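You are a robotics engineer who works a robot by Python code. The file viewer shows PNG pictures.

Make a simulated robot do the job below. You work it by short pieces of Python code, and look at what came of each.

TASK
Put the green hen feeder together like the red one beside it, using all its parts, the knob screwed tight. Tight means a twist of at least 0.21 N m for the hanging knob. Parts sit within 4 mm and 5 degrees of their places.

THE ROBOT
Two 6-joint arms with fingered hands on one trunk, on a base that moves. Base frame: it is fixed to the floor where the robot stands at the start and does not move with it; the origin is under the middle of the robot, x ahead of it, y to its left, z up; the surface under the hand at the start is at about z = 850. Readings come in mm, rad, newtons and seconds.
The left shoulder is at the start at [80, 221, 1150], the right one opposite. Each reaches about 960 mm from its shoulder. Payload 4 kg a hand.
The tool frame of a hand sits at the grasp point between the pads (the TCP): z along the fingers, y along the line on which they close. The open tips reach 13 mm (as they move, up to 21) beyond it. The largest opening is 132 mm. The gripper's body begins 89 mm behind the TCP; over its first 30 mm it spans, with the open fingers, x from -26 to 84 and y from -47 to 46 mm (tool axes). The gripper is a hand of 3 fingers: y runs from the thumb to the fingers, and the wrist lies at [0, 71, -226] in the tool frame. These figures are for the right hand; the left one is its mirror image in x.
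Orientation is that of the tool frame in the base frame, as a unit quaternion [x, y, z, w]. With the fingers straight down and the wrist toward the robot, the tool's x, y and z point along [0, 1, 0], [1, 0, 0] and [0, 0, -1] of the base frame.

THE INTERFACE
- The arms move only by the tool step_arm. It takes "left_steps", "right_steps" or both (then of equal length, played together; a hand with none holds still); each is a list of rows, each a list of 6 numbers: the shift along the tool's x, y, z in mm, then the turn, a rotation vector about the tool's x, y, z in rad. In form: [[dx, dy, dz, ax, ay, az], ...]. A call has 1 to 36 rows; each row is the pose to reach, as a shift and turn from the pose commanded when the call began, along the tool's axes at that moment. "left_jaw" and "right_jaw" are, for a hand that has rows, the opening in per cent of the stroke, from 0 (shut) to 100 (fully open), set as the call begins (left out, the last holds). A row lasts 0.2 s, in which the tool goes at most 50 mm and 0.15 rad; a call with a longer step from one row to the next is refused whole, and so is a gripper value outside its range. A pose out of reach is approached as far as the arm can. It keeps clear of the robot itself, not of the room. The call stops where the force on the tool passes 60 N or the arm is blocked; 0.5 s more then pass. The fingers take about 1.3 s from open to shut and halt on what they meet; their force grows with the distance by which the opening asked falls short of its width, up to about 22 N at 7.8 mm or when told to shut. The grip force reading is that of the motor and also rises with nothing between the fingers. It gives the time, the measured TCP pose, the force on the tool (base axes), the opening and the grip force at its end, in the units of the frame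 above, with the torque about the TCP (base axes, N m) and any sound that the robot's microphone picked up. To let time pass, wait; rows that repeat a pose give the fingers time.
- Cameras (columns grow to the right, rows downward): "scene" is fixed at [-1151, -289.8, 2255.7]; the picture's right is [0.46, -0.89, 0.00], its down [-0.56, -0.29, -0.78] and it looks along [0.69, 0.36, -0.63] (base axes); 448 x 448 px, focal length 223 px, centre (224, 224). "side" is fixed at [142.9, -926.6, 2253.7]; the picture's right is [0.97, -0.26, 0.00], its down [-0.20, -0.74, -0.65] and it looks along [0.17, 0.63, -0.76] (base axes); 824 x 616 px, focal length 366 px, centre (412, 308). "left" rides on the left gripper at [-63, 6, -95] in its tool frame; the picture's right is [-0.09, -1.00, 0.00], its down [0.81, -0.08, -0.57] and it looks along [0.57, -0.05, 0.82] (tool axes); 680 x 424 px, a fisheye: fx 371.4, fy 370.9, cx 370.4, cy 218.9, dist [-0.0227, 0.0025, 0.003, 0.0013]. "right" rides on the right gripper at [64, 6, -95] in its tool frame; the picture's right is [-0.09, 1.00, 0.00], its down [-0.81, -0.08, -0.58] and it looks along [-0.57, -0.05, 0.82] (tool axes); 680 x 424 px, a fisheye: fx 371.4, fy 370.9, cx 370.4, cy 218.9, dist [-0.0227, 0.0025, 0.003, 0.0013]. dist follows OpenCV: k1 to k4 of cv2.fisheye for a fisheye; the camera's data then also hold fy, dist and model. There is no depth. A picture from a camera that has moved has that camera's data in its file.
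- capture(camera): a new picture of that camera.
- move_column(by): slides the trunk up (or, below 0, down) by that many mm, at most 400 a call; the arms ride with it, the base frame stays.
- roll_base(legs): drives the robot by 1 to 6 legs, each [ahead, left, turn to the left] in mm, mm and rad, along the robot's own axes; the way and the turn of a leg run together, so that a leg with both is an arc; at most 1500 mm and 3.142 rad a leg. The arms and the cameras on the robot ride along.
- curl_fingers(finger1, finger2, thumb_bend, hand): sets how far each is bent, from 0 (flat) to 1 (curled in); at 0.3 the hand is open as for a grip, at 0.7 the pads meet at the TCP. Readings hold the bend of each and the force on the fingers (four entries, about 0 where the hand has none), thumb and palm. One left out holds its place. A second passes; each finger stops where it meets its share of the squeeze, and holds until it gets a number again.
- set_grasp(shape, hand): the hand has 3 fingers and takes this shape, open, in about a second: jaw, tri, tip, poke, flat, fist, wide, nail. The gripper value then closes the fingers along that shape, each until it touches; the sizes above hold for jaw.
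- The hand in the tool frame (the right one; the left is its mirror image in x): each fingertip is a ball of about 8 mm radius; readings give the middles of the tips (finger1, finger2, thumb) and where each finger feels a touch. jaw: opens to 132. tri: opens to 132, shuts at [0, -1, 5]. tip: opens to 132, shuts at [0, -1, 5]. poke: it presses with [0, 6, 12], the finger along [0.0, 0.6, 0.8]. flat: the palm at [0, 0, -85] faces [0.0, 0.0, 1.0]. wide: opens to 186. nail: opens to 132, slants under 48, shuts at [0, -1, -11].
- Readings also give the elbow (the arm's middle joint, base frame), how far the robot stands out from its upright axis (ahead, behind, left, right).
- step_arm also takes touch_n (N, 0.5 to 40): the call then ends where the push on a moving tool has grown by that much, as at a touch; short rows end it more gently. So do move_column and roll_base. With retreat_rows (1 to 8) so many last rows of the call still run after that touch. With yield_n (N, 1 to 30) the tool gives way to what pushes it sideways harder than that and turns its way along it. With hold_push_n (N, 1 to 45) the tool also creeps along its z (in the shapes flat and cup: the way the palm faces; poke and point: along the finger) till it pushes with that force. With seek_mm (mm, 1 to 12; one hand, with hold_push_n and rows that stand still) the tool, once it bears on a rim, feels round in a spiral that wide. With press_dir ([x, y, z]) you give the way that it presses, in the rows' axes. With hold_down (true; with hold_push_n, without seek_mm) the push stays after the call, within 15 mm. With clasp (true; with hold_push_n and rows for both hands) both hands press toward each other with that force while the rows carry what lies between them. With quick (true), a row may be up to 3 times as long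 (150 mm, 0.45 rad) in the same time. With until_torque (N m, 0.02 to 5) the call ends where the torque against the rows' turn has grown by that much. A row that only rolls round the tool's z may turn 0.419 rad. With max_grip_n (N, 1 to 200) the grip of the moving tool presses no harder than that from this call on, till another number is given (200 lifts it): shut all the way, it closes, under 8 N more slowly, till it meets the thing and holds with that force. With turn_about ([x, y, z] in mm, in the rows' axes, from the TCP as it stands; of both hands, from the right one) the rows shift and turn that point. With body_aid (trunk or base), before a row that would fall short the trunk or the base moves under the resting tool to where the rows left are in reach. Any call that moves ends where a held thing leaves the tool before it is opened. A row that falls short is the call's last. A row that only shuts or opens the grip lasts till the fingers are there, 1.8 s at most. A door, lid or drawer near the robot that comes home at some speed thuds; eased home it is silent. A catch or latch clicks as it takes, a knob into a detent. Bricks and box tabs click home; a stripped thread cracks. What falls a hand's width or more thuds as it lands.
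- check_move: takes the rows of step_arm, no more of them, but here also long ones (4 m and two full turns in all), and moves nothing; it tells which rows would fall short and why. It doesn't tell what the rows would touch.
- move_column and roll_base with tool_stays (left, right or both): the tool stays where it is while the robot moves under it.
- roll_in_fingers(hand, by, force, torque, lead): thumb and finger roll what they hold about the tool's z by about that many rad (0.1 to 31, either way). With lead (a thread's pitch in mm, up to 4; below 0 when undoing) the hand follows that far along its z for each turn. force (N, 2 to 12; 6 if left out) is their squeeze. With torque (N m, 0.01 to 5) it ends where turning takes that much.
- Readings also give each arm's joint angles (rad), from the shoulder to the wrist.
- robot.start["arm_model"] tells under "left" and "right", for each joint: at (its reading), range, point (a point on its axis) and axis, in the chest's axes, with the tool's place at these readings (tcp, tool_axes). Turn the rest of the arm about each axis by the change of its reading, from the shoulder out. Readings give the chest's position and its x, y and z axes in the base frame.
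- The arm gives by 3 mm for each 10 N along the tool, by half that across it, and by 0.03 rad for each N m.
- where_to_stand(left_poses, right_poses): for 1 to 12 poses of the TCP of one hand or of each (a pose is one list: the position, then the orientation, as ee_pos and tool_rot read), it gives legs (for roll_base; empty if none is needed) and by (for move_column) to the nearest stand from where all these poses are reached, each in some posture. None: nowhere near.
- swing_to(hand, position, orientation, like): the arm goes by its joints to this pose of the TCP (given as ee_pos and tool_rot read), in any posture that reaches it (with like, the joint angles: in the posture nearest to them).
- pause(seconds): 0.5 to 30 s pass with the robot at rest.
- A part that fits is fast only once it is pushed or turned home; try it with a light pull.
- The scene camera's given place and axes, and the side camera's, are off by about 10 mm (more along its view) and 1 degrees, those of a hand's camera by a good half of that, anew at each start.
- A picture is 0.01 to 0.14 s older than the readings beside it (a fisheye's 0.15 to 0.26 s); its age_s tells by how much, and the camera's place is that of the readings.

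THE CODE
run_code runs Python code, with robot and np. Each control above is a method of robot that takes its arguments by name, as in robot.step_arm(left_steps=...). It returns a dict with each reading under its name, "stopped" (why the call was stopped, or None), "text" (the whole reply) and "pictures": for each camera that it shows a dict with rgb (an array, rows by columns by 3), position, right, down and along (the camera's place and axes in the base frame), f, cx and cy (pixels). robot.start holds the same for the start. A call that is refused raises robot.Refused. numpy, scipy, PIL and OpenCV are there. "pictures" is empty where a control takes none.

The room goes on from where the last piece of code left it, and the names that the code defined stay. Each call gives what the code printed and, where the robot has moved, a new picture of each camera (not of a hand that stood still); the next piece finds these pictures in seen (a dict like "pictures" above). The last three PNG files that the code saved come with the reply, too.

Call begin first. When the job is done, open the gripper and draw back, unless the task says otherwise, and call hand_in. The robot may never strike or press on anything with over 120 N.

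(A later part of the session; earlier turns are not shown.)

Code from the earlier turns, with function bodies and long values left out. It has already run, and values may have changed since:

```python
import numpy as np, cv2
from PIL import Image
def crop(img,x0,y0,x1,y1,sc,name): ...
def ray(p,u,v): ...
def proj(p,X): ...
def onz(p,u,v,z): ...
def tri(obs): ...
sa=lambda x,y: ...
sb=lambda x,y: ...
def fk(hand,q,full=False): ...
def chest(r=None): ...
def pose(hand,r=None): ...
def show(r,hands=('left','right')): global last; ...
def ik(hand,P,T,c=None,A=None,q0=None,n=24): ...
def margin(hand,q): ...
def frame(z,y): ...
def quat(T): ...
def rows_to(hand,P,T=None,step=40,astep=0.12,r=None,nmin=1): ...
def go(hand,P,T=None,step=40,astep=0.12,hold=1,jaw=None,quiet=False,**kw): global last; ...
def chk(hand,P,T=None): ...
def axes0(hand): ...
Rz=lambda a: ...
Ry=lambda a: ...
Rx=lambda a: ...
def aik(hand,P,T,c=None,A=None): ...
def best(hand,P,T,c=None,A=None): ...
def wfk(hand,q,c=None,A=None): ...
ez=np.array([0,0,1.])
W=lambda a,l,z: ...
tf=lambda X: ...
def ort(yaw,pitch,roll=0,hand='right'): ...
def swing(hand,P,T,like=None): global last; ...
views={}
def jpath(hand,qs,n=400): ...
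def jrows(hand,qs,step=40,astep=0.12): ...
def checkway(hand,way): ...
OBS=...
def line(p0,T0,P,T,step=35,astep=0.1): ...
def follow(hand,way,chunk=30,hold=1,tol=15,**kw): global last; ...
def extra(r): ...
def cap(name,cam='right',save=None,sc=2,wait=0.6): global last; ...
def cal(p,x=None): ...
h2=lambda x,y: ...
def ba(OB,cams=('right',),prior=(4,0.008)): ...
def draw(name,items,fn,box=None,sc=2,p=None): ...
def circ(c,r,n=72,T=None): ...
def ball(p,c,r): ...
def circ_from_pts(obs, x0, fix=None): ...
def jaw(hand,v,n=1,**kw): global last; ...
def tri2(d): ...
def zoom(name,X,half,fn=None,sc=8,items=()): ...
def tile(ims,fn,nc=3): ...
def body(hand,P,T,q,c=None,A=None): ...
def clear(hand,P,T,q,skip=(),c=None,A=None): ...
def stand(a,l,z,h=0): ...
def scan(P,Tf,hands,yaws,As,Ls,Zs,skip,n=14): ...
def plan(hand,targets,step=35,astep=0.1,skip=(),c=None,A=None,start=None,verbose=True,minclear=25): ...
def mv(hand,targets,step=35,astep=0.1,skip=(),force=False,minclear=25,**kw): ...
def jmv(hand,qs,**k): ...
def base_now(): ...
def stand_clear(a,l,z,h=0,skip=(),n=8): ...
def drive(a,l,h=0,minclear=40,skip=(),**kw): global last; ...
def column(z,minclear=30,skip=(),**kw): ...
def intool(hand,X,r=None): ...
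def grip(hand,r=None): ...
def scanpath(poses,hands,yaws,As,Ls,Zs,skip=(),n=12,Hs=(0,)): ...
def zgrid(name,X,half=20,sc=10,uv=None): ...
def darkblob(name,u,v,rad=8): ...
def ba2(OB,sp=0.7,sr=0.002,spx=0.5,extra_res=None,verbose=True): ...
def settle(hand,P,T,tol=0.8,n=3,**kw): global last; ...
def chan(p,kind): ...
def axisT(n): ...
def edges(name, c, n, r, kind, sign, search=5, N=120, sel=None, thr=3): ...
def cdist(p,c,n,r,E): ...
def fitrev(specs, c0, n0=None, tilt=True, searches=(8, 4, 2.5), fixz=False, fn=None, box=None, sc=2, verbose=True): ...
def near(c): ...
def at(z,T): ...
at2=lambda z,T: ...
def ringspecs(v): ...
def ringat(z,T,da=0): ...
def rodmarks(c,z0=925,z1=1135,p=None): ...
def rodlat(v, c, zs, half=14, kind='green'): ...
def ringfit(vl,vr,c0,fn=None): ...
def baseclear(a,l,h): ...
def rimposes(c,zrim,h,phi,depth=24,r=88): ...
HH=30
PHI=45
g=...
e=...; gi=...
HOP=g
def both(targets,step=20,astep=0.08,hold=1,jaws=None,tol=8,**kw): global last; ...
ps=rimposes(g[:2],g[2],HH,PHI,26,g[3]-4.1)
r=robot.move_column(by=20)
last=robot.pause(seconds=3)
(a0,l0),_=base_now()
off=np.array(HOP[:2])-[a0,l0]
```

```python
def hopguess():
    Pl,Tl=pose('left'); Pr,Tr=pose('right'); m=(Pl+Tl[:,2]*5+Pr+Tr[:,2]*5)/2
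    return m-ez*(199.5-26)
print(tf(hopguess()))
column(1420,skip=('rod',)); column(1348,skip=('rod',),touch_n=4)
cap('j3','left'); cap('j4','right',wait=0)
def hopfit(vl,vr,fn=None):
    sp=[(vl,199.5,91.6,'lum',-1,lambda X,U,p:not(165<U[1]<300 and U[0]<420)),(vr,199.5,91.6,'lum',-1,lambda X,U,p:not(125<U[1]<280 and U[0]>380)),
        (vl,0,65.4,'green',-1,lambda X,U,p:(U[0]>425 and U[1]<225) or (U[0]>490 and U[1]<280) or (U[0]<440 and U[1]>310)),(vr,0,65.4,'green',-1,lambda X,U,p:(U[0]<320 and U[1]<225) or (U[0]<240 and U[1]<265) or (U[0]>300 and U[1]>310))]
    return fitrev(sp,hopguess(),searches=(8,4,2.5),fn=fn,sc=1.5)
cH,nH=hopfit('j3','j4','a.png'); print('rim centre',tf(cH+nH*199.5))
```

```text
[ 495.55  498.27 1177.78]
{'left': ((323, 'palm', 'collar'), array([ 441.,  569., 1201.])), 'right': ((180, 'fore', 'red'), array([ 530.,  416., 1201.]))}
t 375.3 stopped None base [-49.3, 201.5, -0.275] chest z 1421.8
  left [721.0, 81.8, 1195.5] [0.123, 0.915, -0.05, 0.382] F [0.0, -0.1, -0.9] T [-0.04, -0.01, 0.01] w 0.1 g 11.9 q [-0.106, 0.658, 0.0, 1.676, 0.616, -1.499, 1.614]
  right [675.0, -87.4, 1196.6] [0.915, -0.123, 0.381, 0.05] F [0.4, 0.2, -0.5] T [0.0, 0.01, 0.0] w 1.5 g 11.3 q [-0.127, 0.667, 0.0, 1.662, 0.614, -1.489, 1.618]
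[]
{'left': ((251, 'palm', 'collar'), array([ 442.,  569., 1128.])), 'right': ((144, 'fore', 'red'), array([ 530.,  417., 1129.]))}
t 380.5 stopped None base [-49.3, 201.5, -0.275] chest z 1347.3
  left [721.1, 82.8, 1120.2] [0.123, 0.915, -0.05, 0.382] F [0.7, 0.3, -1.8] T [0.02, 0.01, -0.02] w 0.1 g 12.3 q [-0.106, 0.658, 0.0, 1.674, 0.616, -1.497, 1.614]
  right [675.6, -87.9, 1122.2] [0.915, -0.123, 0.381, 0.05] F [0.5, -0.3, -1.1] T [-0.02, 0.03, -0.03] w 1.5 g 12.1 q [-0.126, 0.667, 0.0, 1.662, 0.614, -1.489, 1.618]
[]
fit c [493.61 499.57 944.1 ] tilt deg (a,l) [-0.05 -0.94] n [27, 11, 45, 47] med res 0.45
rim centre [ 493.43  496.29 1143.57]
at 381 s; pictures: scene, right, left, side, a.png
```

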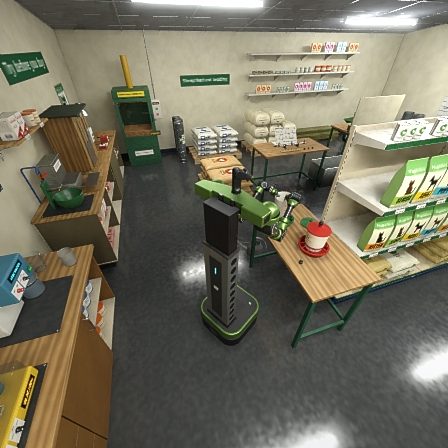

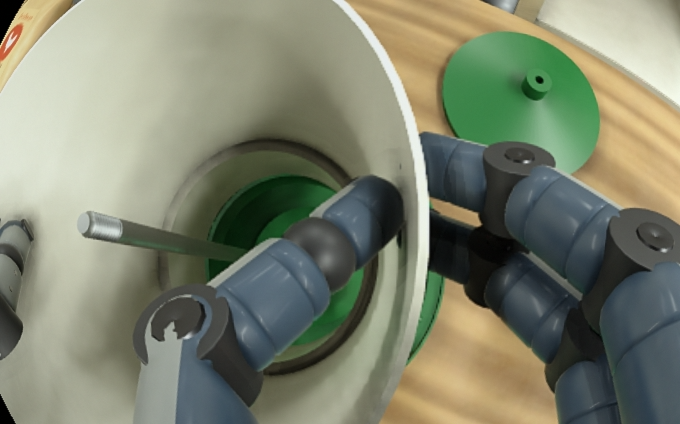

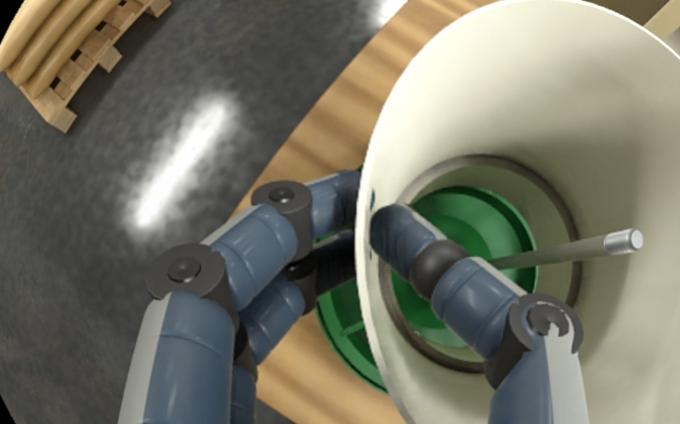

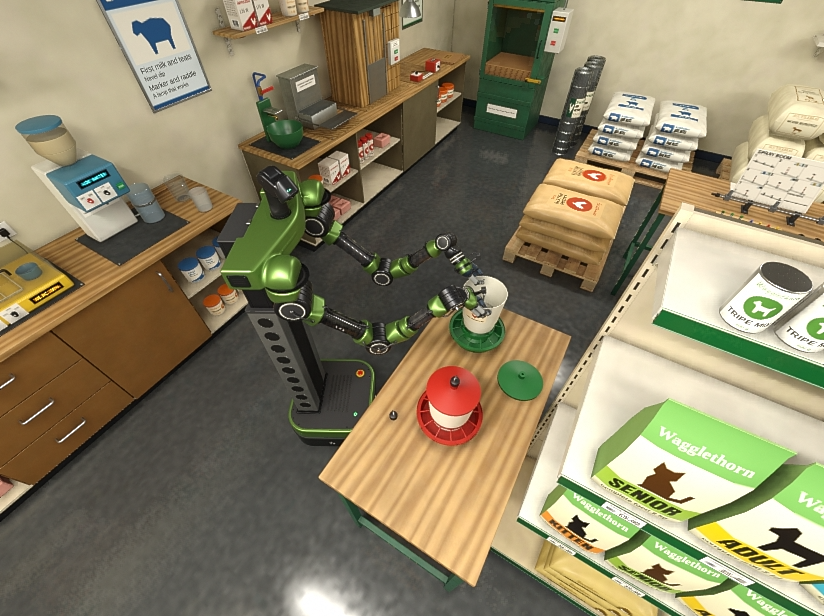

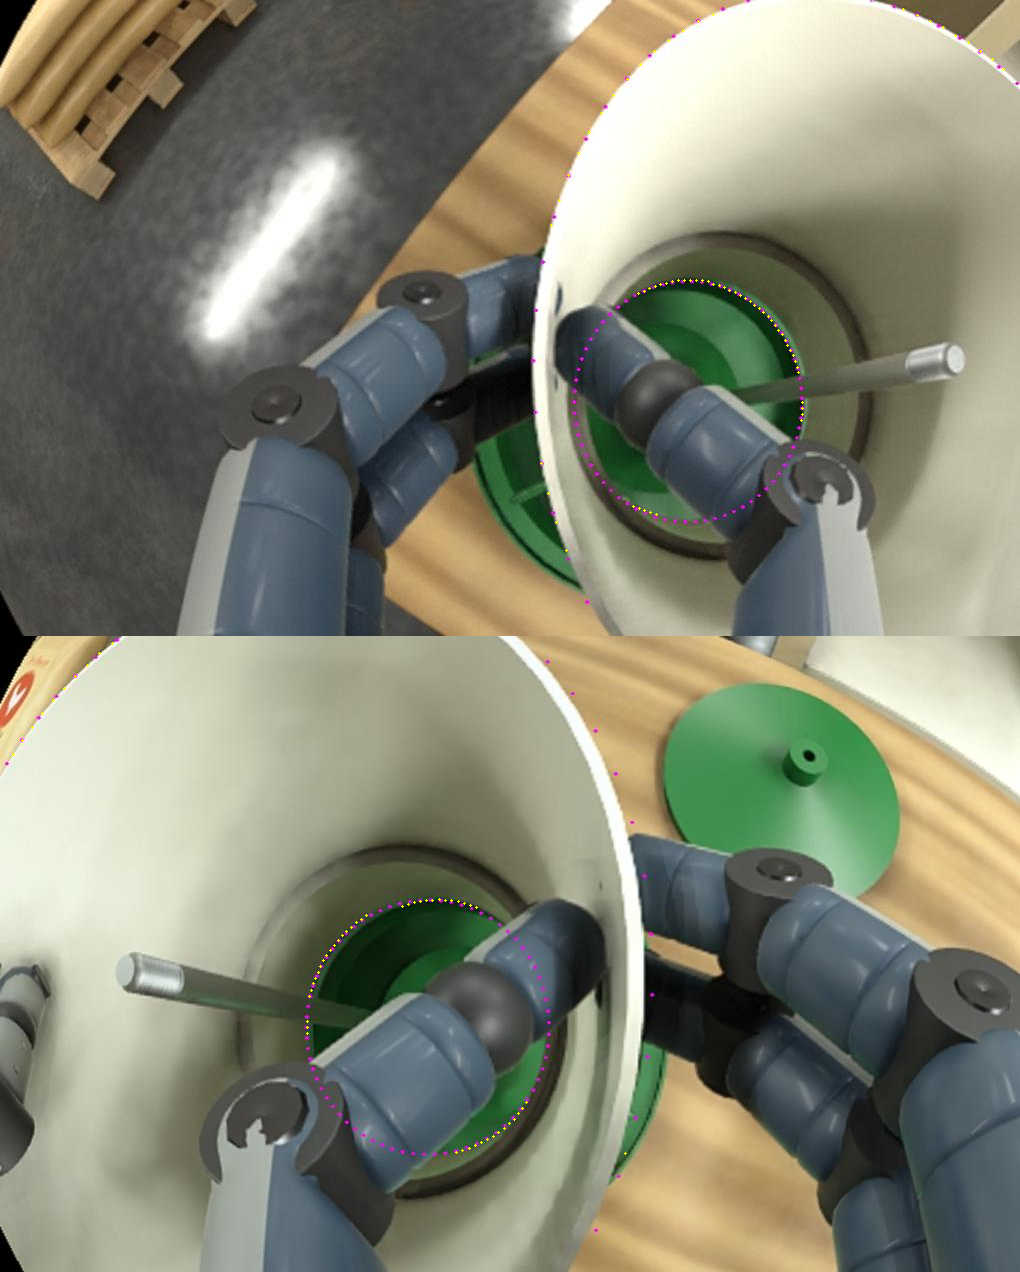

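```python
tile([zgrid('j3',None,uv=(636.5,239)),zgrid('j4',None,uv=(85,223.5))],'a.png',2)
X,e=tri([(cal(views['j3']),636.5,239),(cal(views['j4']),85,223.5)]); print('rod top',tf(X),e)
for v,uv in (('j3',(636.5,239)),('j4',(85,223.5))):
    print(v,'rod at z1138.5',tf(onz(cal(views[v]),*uv,1138.5)))
sl=lambda X,U,p:not(165<U[1]<300 and U[0]<420)
c1,_=fitrev([('j3',199.5,91.6,'lum',-1,sl)],cH,tilt=False,searches=(12,6,3))
c2,_=fitrev([('j4',199.5,91.6,'lum',-1,lambda X,U,p:not(125<U[1]<280 and U[0]>380))],cH,tilt=False,searches=(20,12,6,3),fn='b.png',sc=1.5)
for v,uv,c in (('j3',(636.5,239),c1),('j4',(85,223.5),c2)):
    print(v,'rod minus rim centre',tf(onz(cal(views[v]),*uv,1138.5+c[2]-944)-c)[:2])
c3,_=fitrev([('j3',0,65.4,'green',-1,lambda X,U,p:(U[0]>425 and U[1]<225) or (U[0]>490 and U[1]<280) or (U[0]<440 and U[1]>310))],cH,tilt=False,fixz=True)
c4,_=fitrev([('j4',0,65.4,'green',-1,lambda X,U,p:(U[0]<320 and U[1]<225) or (U[0]<240 and U[1]<265) or (U[0]>300 and U[1]>310))],cH,tilt=False,fixz=True)
```

```text
rod top [ 492.64  497.59 1138.29] [0.53835736257818, 0.5383573625780468]
j3 rod at z1138.5 [ 493.03  497.92 1138.5 ]
j4 rod at z1138.5 [ 492.28  496.99 1138.5 ]
fit c [493.69 496.49 944.64] tilt deg (a,l) [0. 0.] n [29] med res 0.1
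fit c [492.26 497.23 945.18] tilt deg (a,l) [0. 0.] n [21] med res 0.14
j3 rod minus rim centre [-1.07  1.92]
j4 rod minus rim centre [ 0.45 -1.52]
fit c [493.56 500.32 944.1 ] tilt deg (a,l) [0. 0.] n [45] med res 0.31
fit c [494.82 498.02 944.1 ] tilt deg (a,l) [0. 0.] n [32] med res 0.25
at 381 s; pictures: a.png, b.png
```

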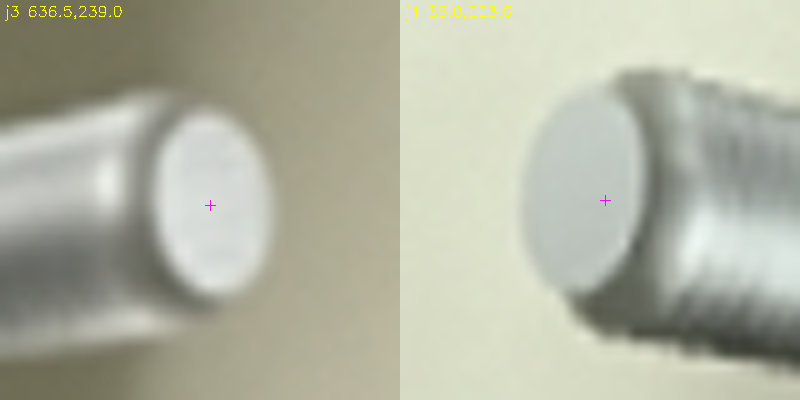

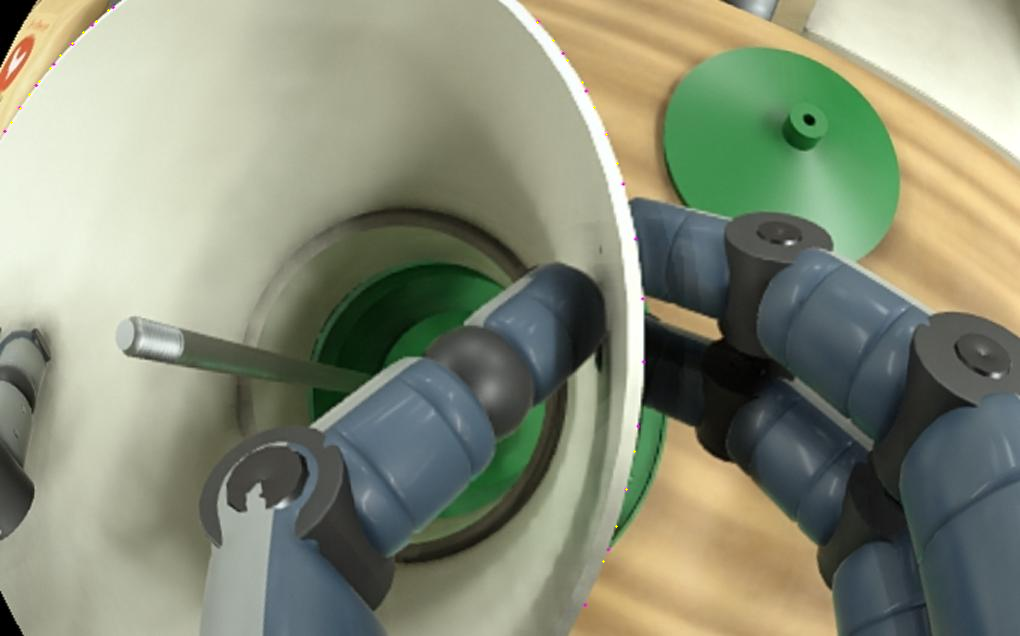

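```python
def shift2(d,hold=2,**kw):
    global last
    a={}
    for h in('left','right'):
        row=np.r_[pose(h)[1].T@d,0,0,0].tolist(); a[h+'_steps']=[row]*(1+hold)
    r=robot.step_arm(**a,**kw); show(r); return r
shift2(W(-1.2,-1.0,0))
z0=last['chest position'][2]
r=robot.move_column(by=-52,touch_n=2.5); show(r); print(extra(r))
if not r['stopped']:
    n=14; a={}
    for h in('left','right'):
        a[h+'_steps']=[np.r_[pose(h)[1].T@(-ez*1.5*k),0,0,0].tolist() for k in range(1,n+1)]
    r=robot.step_arm(**a,touch_n=2.5); show(r); print(extra(r))
last=robot.pause(seconds=1); grip('left'); grip('right'); print(tf(hopguess()))
cap('j5','left',wait=0); cap('j6','right',wait=0)
```

```text
t 381.8 stopped None base [-49.3, 201.5, -0.275] chest z 1347.3
  left [720.1, 81.8, 1121.3] [0.123, 0.915, -0.05, 0.382] F [-0.9, -1.4, -0.5] T [0.0, -0.01, -0.03] w 0.1 g 11.5 q [-0.106, 0.654, 0.0, 1.679, 0.616, -1.499, 1.616]
  right [673.5, -86.5, 1120.7] [0.915, -0.123, 0.381, 0.05] F [0.4, 1.0, -1.4] T [0.04, 0.02, 0.03] w 1.5 g 12.0 q [-0.126, 0.665, 0.0, 1.663, 0.614, -1.491, 1.618]
t 385.7 stopped None base [-49.3, 201.5, -0.275] chest z 1297.6
  left [718.5, 81.9, 1068.8] [0.122, 0.915, -0.05, 0.382] F [0.3, 0.9, -0.8] T [0.01, -0.04, -0.04] w 0.1 g 11.4 q [-0.106, 0.653, 0.0, 1.681, 0.616, -1.497, 1.614]
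  right [674.0, -87.3, 1070.7] [0.915, -0.123, 0.381, 0.05] F [0.1, -0.1, -0.7] T [0.02, 0.03, 0.01] w 1.5 g 12.3 q [-0.127, 0.663, 0.0, 1.663, 0.614, -1.489, 1.618]
[]
t 388.6 stopped stopped in row 12 (right hand): the force on the tool changed by as much as was asked; the commanded pose now lies on the row's line, as far along as the tool got base [-49.3, 201.5, -0.275] chest z 1297.5
  left [719.2, 83.3, 1054.5] [0.123, 0.915, -0.05, 0.382] F [0.0, -0.1, 0.5] T [0.03, 0.03, -0.02] w 0.1 g 11.8 q [-0.106, 0.63, 0.0, 1.672, 0.618, -1.475, 1.599]
  right [674.0, -86.1, 1058.3] [0.915, -0.123, 0.381, 0.05] F [0.1, -0.6, 0.3] T [0.01, -0.01, -0.02] w 1.5 g 12.5 q [-0.127, 0.641, 0.0, 1.656, 0.616, -1.464, 1.6]
["left joints allow a turn about the tool's z of: [0.873, -1.222]", "right joints allow a turn about the tool's z of: [1.222, -0.873]", "stopped in row 12 (right hand): the force on the tool changed by as much as was asked; the commanded pose now lies on the row's line, as far along as the tool got"]
left w 0.1 g 12.2 tips [[-11.7, 7.7, 4.9], [12.5, 6.9, 4.8], [0.2, -8.3, 4.0]] ff [5.0, 6.8, 0.0, 0.1, 11.8, 0.0] touch [[-11.6, 1.6, 3.5], [11.0, 1.1, 4.6], [-0.2, -1.3, 3.8]] F [-0.35, 0.0, 0.11] T [0.03, -0.01, -0.04]
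right w 1.5 g 12.3 tips [[12.1, 6.8, 4.9], [-12.2, 5.2, 4.2], [-0.2, -10.0, 3.0]] ff [5.2, 4.7, 0.0, 0.1, 9.8, 0.1] touch [[10.5, 2.4, 4.6], [-11.6, -0.9, 4.1], [-0.9, -2.1, 3.6]] F [-0.21, -0.39, 0.39] T [0.02, 0.04, -0.03]
[492.8  498.1  879.43]
at 390 s; pictures: scene, right, left, side
```

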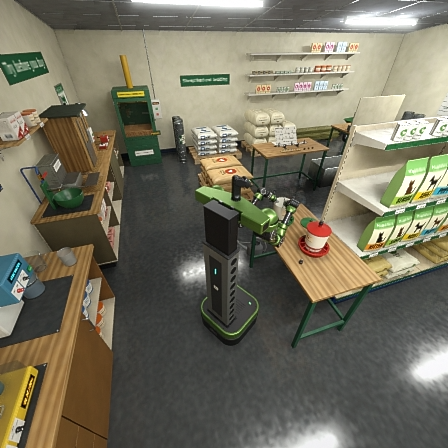

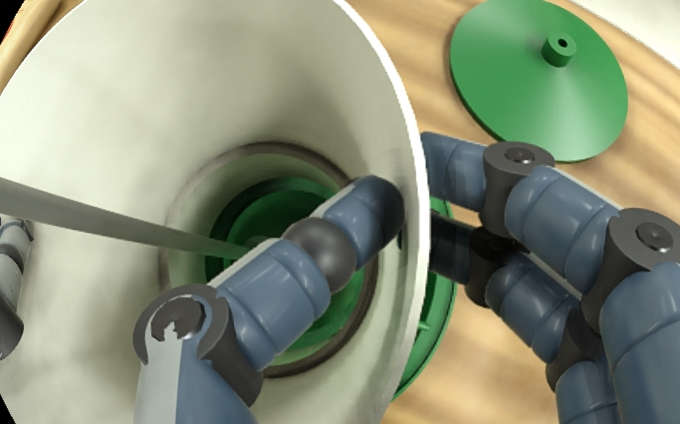

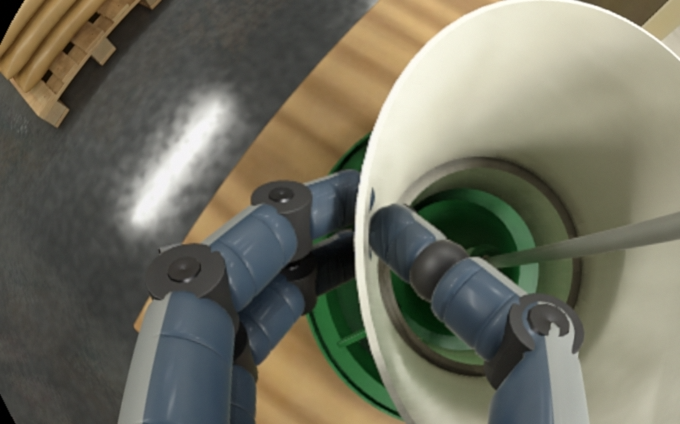

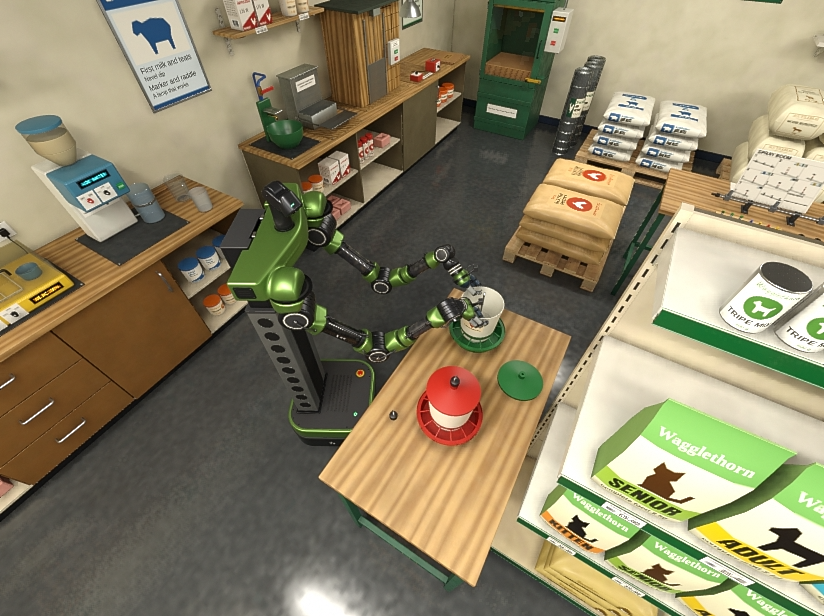

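```python
last=robot.step_arm(left_steps=[[0]*6]*3,right_steps=[[0]*6]*3,left_jaw=24,right_jaw=24)
last=robot.pause(seconds=0.6); grip('left'); grip('right')
r=robot.move_column(by=60,touch_n=3); show(r); print(extra(r))
r=robot.move_column(by=70); show(r)
OBS['green']=(492.6,497.6,94,850,1080)
last=robot.step_arm(left_steps=[[0]*6]*2,right_steps=[[0]*6]*2,left_jaw=60,right_jaw=60)
cap('k1','left',save='a.png'); cap('k2','right',wait=0,save='b.png')
```

```text
left w 31.2 g 0.0 tips [[-11.8, 23.8, 4.6], [11.9, 23.8, 6.0], [-0.1, -25.3, 3.0]] ff [0.0, 0.1, 0.1, 0.0, 0.0, 0.0] touch None F [0.29, -0.01, 0.03] T [0.01, -0.01, 0.0]
right w 31.3 g 0.0 tips [[12.3, 23.3, 4.9], [-12.3, 24.3, 5.3], [0.7, -25.2, 4.2]] ff [0.1, 0.0, 0.1, 0.0, 0.0, 0.0] touch None F [0.05, -0.06, -0.19] T [0.0, -0.03, 0.04]
t 396.2 stopped None base [-49.3, 201.5, -0.275] chest z 1354.1
  left [720.0, 82.8, 1113.7] [0.122, 0.915, -0.05, 0.382] F [-0.8, 0.3, -0.2] T [0.0, 0.03, 0.01] w 31.2 g 0.1 q [-0.108, 0.635, 0.0, 1.67, 0.616, -1.477, 1.6]
  right [674.0, -86.9, 1115.8] [0.915, -0.122, 0.382, 0.05] F [0.2, 0.4, 0.5] T [-0.05, 0.01, -0.01] w 31.3 g 0.0 q [-0.126, 0.642, 0.0, 1.66, 0.616, -1.47, 1.602]
[]
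t 397.7 stopped None base [-49.3, 201.5, -0.275] chest z 1424.9
  left [720.1, 82.7, 1184.9] [0.122, 0.915, -0.05, 0.38] F [-1.1, 0.3, 0.1] T [0.01, 0.04, 0.02] w 31.2 g 0.0 q [-0.108, 0.634, 0.0, 1.672, 0.616, -1.477, 1.6]
  right [672.7, -86.4, 1185.0] [0.915, -0.122, 0.382, 0.05] F [0.0, -0.9, 0.0] T [0.01, -0.04, -0.03] w 31.3 g 0.1 q [-0.127, 0.642, 0.0, 1.66, 0.616, -1.47, 1.604]
at 399 s; pictures: scene, right, left, side, a.png, b.png
```

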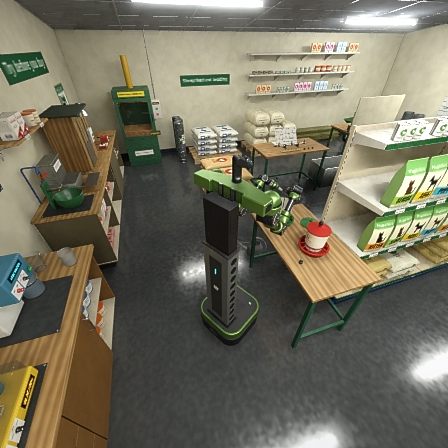

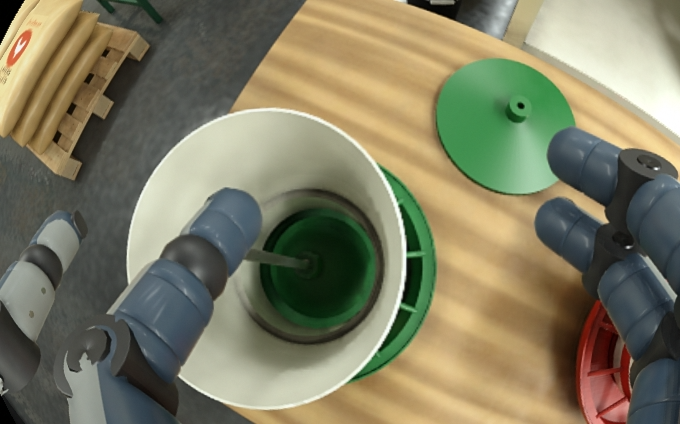

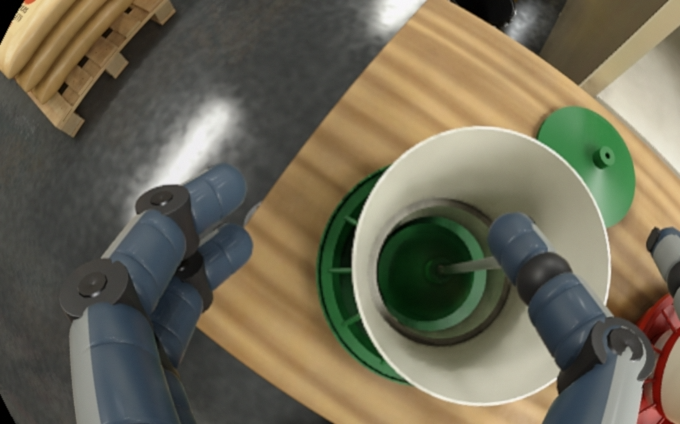

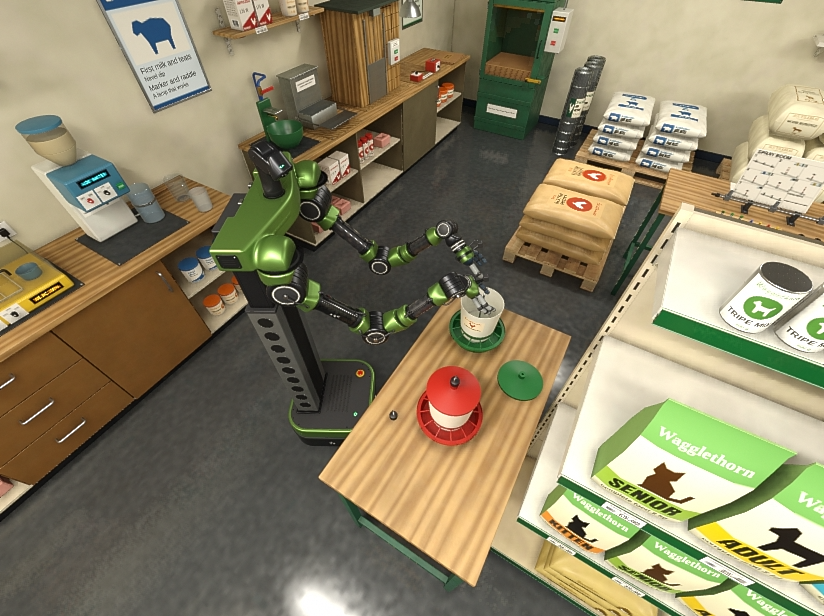

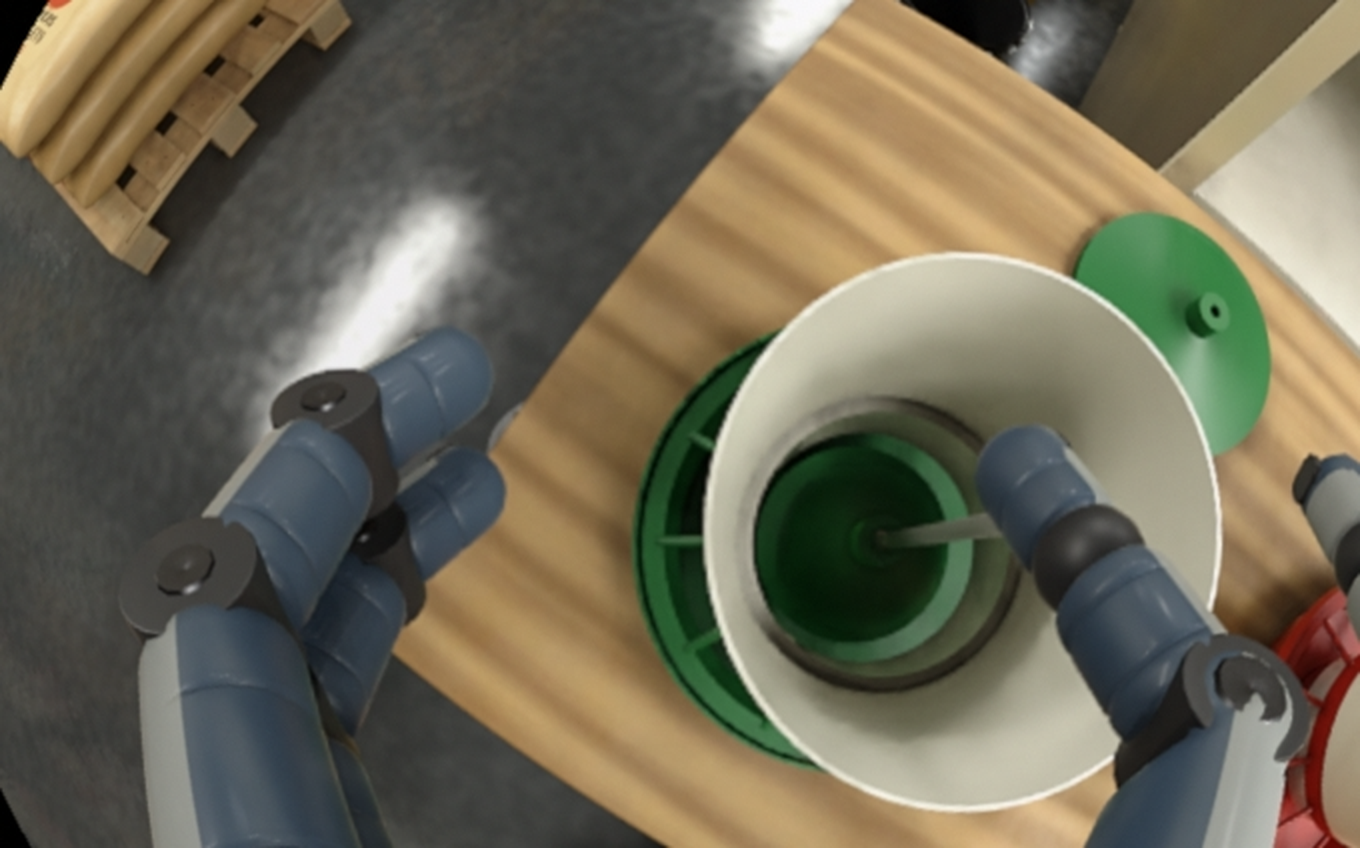

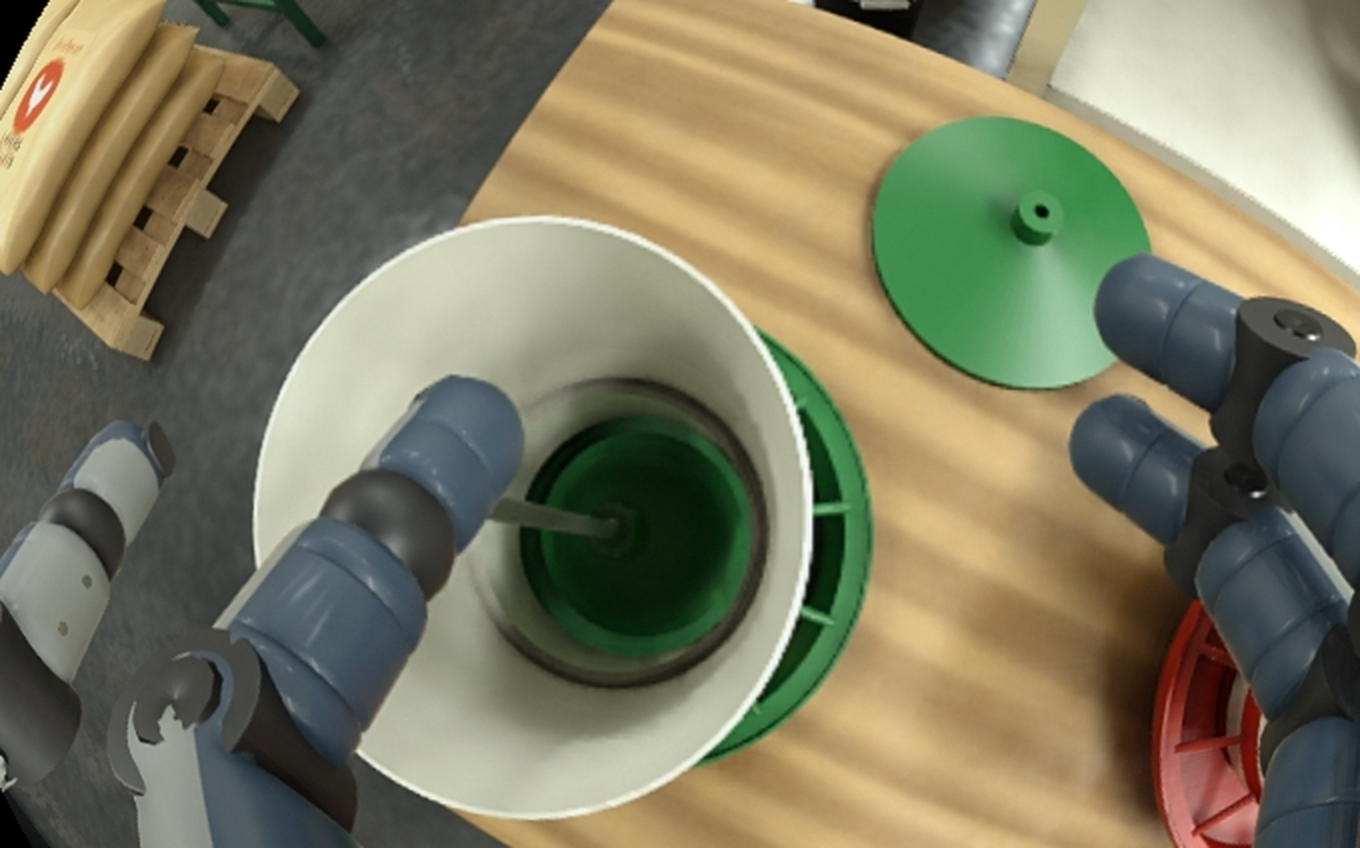

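```python
print(OBS)
print(list(views.keys()))
print(base_now(), chest())
for h in ('left','right'):
    print(h, tf(pose(h)[0]))
```

```text
{'red': (571, 62, 98, 850, 1105), 'rod': (491, 498, 5, 850, 1140), 'pan': (492, 498, 130, 850, 903), 'lid': (761, 367, 97, 850, 890), 'knob': (380, -50, 17, 850, 900), 'redknob': (571, 62, 18, 850, 1175), 'redpan': (571, 62, 130, 850, 903), 'lidhub': (761, 367, 14, 850, 905), 'collar': (492, 498, 77, 850, 927), 'green': (492.6, 497.6, 94, 850, 1080)}
['v1', 'v2', 'v3', 'v4', 'v5', 'v6', 'v7', 'v8', 'w1', 'w2', 'w3', 'w4', 'w5', 'w6', 'tmp', 'l1', 'r1', 'l2', 'l3', 'r2', 'c1', 'c2', 'c3', 'c4', 'c5', 'c6', 'c7', 'c8', 'c9', 'c10', 'c11', 'c12', 'd1', 'd2', 'd3', 'd4', 'd5', 'd6', 'd7', 'd8', 'd9', 'e1', 'e2', 'f1', 'f2', 'f3', 'f4', 'f5', 'f6', 'f7', 'f8', 'g1', 'g2', 'g3', 'g4', 'g5', 'g6', 'g7', 'g8', 'g9', 'h1', 'h2', 'i1', 'i2', 'i3', 'i4', 'i5', 'i6', 'i7', 'i8', 'j1', 'j2', 'j3', 'j4', 'j5', 'j6', 'k1', 'k2']
(array([-178.26,  106.09]), 0.519) (array([ -45.7,  197.5, 1424.9]), array([[ 0.96,  0.27,  0.  ],
       [-0.27,  0.96, -0.  ],
       [-0.  ,  0.  ,  1.  ]]))
left [ 446.38  571.24 1185.6 ]
right [ 533.32  418.9  1187.  ]
at 399 s; pictures: none, as the robot has not moved
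```

```python
for n,v in views.items():
    if v.get('cam') in ('left','right') or 'tool' in v:
        print(n,v.get('cam'),tf(v['position']).round(),tf(v['along']).round(2))
```

```text
v1 right [ 489.   55. 1397.] [ 0.42  0.19 -0.89]
v2 right [ 453.  287. 1353.] [ 0.23  0.36 -0.9 ]
v3 right [ 369.  326. 1200.] [ 0.45  0.62 -0.64]
v4 right [ 306.   94. 1094.] [ 0.82  0.05 -0.58]
v5 right [267.  84. 983.] [ 0.97  0.05 -0.22]
v6 right [ 271.  -11. 1093.] [ 0.68 -0.05 -0.74]
v7 right [ 417. -178. 1163.] [ 0.09  0.05 -0.99]
v8 right [ 669. -187. 1309.] [ 0.26  0.05 -0.96]
w1 right [ 700.    8. 1377.] [ 0.34  0.08 -0.94]
w2 right [ 633.  246. 1368.] [ 0.4   0.3  -0.86]
w3 right [ 473.  367. 1367.] [ 0.22  0.26 -0.94]
w4 right [ 362.  351. 1219.] [ 0.51  0.58 -0.64]
w5 right [ 482.  291. 1272.] [-0.12  0.76 -0.64]
w6 right [ 320.  468. 1282.] [ 0.7   0.   -0.72]
tmp right [ 305.  292. 1316.] [ 0.56  0.32 -0.76]
l1 left [ 444.  642. 1345.] [ 0.38 -0.18 -0.91]
r1 right [ 472. -107. 1433.] [ 0.42  0.05 -0.91]
l2 left [ 309.  515. 1230.] [ 0.77 -0.06 -0.64]
l3 left [ 388.  346. 1307.] [ 0.43  0.47 -0.77]
r2 right [ 680. -342. 1434.] [ 0.42  0.05 -0.9 ]
c1 right [ 865.  -44. 1058.] [-0.52  0.25 -0.82]
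c2 right [ 865.  -43. 1012.] [-0.52  0.25 -0.82]
c3 right [ 854.  -44. 1133.] [-0.51  0.25 -0.82]
c4 right [ 441.  236. 1068.] [-0.54  0.2  -0.82]
c5 right [ 226.   71. 1075.] [ 0.56  0.33 -0.76]
c6 left [ 315.  359. 1018.] [ 0.5  -0.75 -0.42]
c7 right [ 226.   70. 1074.] [ 0.56  0.33 -0.76]
c8 left [320. 347. 967.] [ 0.5  -0.76 -0.42]
c9 right [ 226.   70. 1074.] [ 0.56  0.33 -0.76]
c10 left [320. 347. 967.] [ 0.5  -0.76 -0.42]
c11 left [321. 346. 996.] [ 0.5  -0.76 -0.42]
c12 right [ 226.   70. 1074.] [ 0.56  0.33 -0.76]
d1 right [ 283.  365. 1117.] [ 0.81  0.52 -0.26]
d2 left [ 432.  585. 1285.] [ 0.5  -0.75 -0.42]
d3 right [ 283.  367. 1178.] [ 0.82  0.54 -0.19]
d4 left [ 432.  585. 1285.] [ 0.5  -0.75 -0.42]
d5 right [ 283.  367. 1178.] [ 0.82  0.54 -0.19]
d6 left [ 434.  584. 1176.] [ 0.49 -0.73 -0.47]
d7 right [ 283.  367. 1178.] [ 0.82  0.54 -0.19]
d8 right [ 243.  194. 1096.] [ 0.68  0.65 -0.34]
d9 right [ 243.  194. 1096.] [ 0.68  0.65 -0.34]
e1 left [ 402.  643. 1082.] [ 0.49 -0.76 -0.43]
e2 right [ 243.  194. 1096.] [ 0.68  0.65 -0.34]
f1 left [ 333. -152. 1041.] [ 0.72 -0.55 -0.42]
f2 right [ 179. -520. 1095.] [ 0.68  0.64 -0.34]
f3 left [ 343. -158.  923.] [ 0.72 -0.55 -0.43]
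f4 right [ 179. -520. 1095.] [ 0.68  0.64 -0.34]
f5 right [ 179. -520. 1095.] [ 0.68  0.64 -0.34]
f6 left [ 347. -156.  935.] [ 0.69 -0.59 -0.42]
f7 left [ 347. -156.  935.] [ 0.69 -0.59 -0.42]
f8 right [ 179. -520. 1095.] [ 0.68  0.64 -0.34]
g1 left [ 406.  567. 1270.] [ 0.69 -0.59 -0.42]
g2 right [ 271.  200. 1096.] [ 0.68  0.65 -0.34]
g3 left [ 408.  574. 1009.] [ 0.69 -0.59 -0.42]
g4 right [ 271.  200. 1096.] [ 0.68  0.65 -0.34]
g5 left [415. 566. 982.] [ 0.69 -0.59 -0.42]
g6 right [ 271.  200. 1096.] [ 0.68  0.65 -0.34]
g7 right [ 270.  200. 1096.] [ 0.68  0.65 -0.34]
g8 right [ 271.  200. 1096.] [ 0.68  0.65 -0.34]
g9 right [ 271.  200. 1096.] [ 0.68  0.65 -0.34]
h1 left [ 363.  615. 1093.] [ 0.69 -0.59 -0.42]
h2 right [ 271.  201. 1096.] [ 0.68  0.65 -0.34]
i1 left [ 652. -158. 1220.] [ 0.18  0.04 -0.98]
i2 right [ 744. -319. 1220.] [ 0.12  0.13 -0.98]
i3 left [ 643. -156. 1139.] [ 0.18  0.05 -0.98]
i4 right [ 738. -319. 1140.] [ 0.12  0.13 -0.98]
i5 left [ 643. -157. 1138.] [ 0.18  0.05 -0.98]
i6 right [ 738. -319. 1140.] [ 0.12  0.13 -0.98]
i7 left [ 644. -156. 1159.] [ 0.18  0.05 -0.98]
i8 right [ 738. -318. 1160.] [ 0.12  0.13 -0.98]
j1 left [ 426.  566. 1467.] [ 0.18  0.04 -0.98]
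j2 right [ 522.  403. 1467.] [ 0.12  0.14 -0.98]
j3 left [ 425.  565. 1232.] [ 0.18  0.04 -0.98]
j4 right [ 519.  404. 1234.] [ 0.13  0.14 -0.98]
j5 left [ 424.  565. 1167.] [ 0.18  0.04 -0.98]
j6 right [ 517.  402. 1168.] [ 0.13  0.14 -0.98]
k1 left [ 424.  565. 1298.] [ 0.18  0.05 -0.98]
k2 right [ 518.  402. 1298.] [ 0.13  0.14 -0.98]
at 399 s; pictures: none, as the robot has not moved
```

```python
c,n=fitrev([('k1',0,91.6,'lum',-1,None),('k2',0,91.6,'lum',-1,None)],W(492.6,497.6,1079),fn='a.png',sc=1.5)
ims=[views[n_]['rgb'] for n_ in ('v4','v6','v7','w2')]
Image.fromarray(np.vstack([np.hstack(ims[:2]),np.hstack(ims[2:])])).save('b.png')
r=robot.capture(camera='side'); Image.fromarray(r['pictures']['side']['rgb']).resize((1236,924)).save('c.png')
```

```text
fit c [ 493.5   497.35 1078.71] tilt deg (a,l) [-0.02  0.55] n [107, 66] med res 0.19
at 399 s; pictures: a.png, b.png, c.png
```

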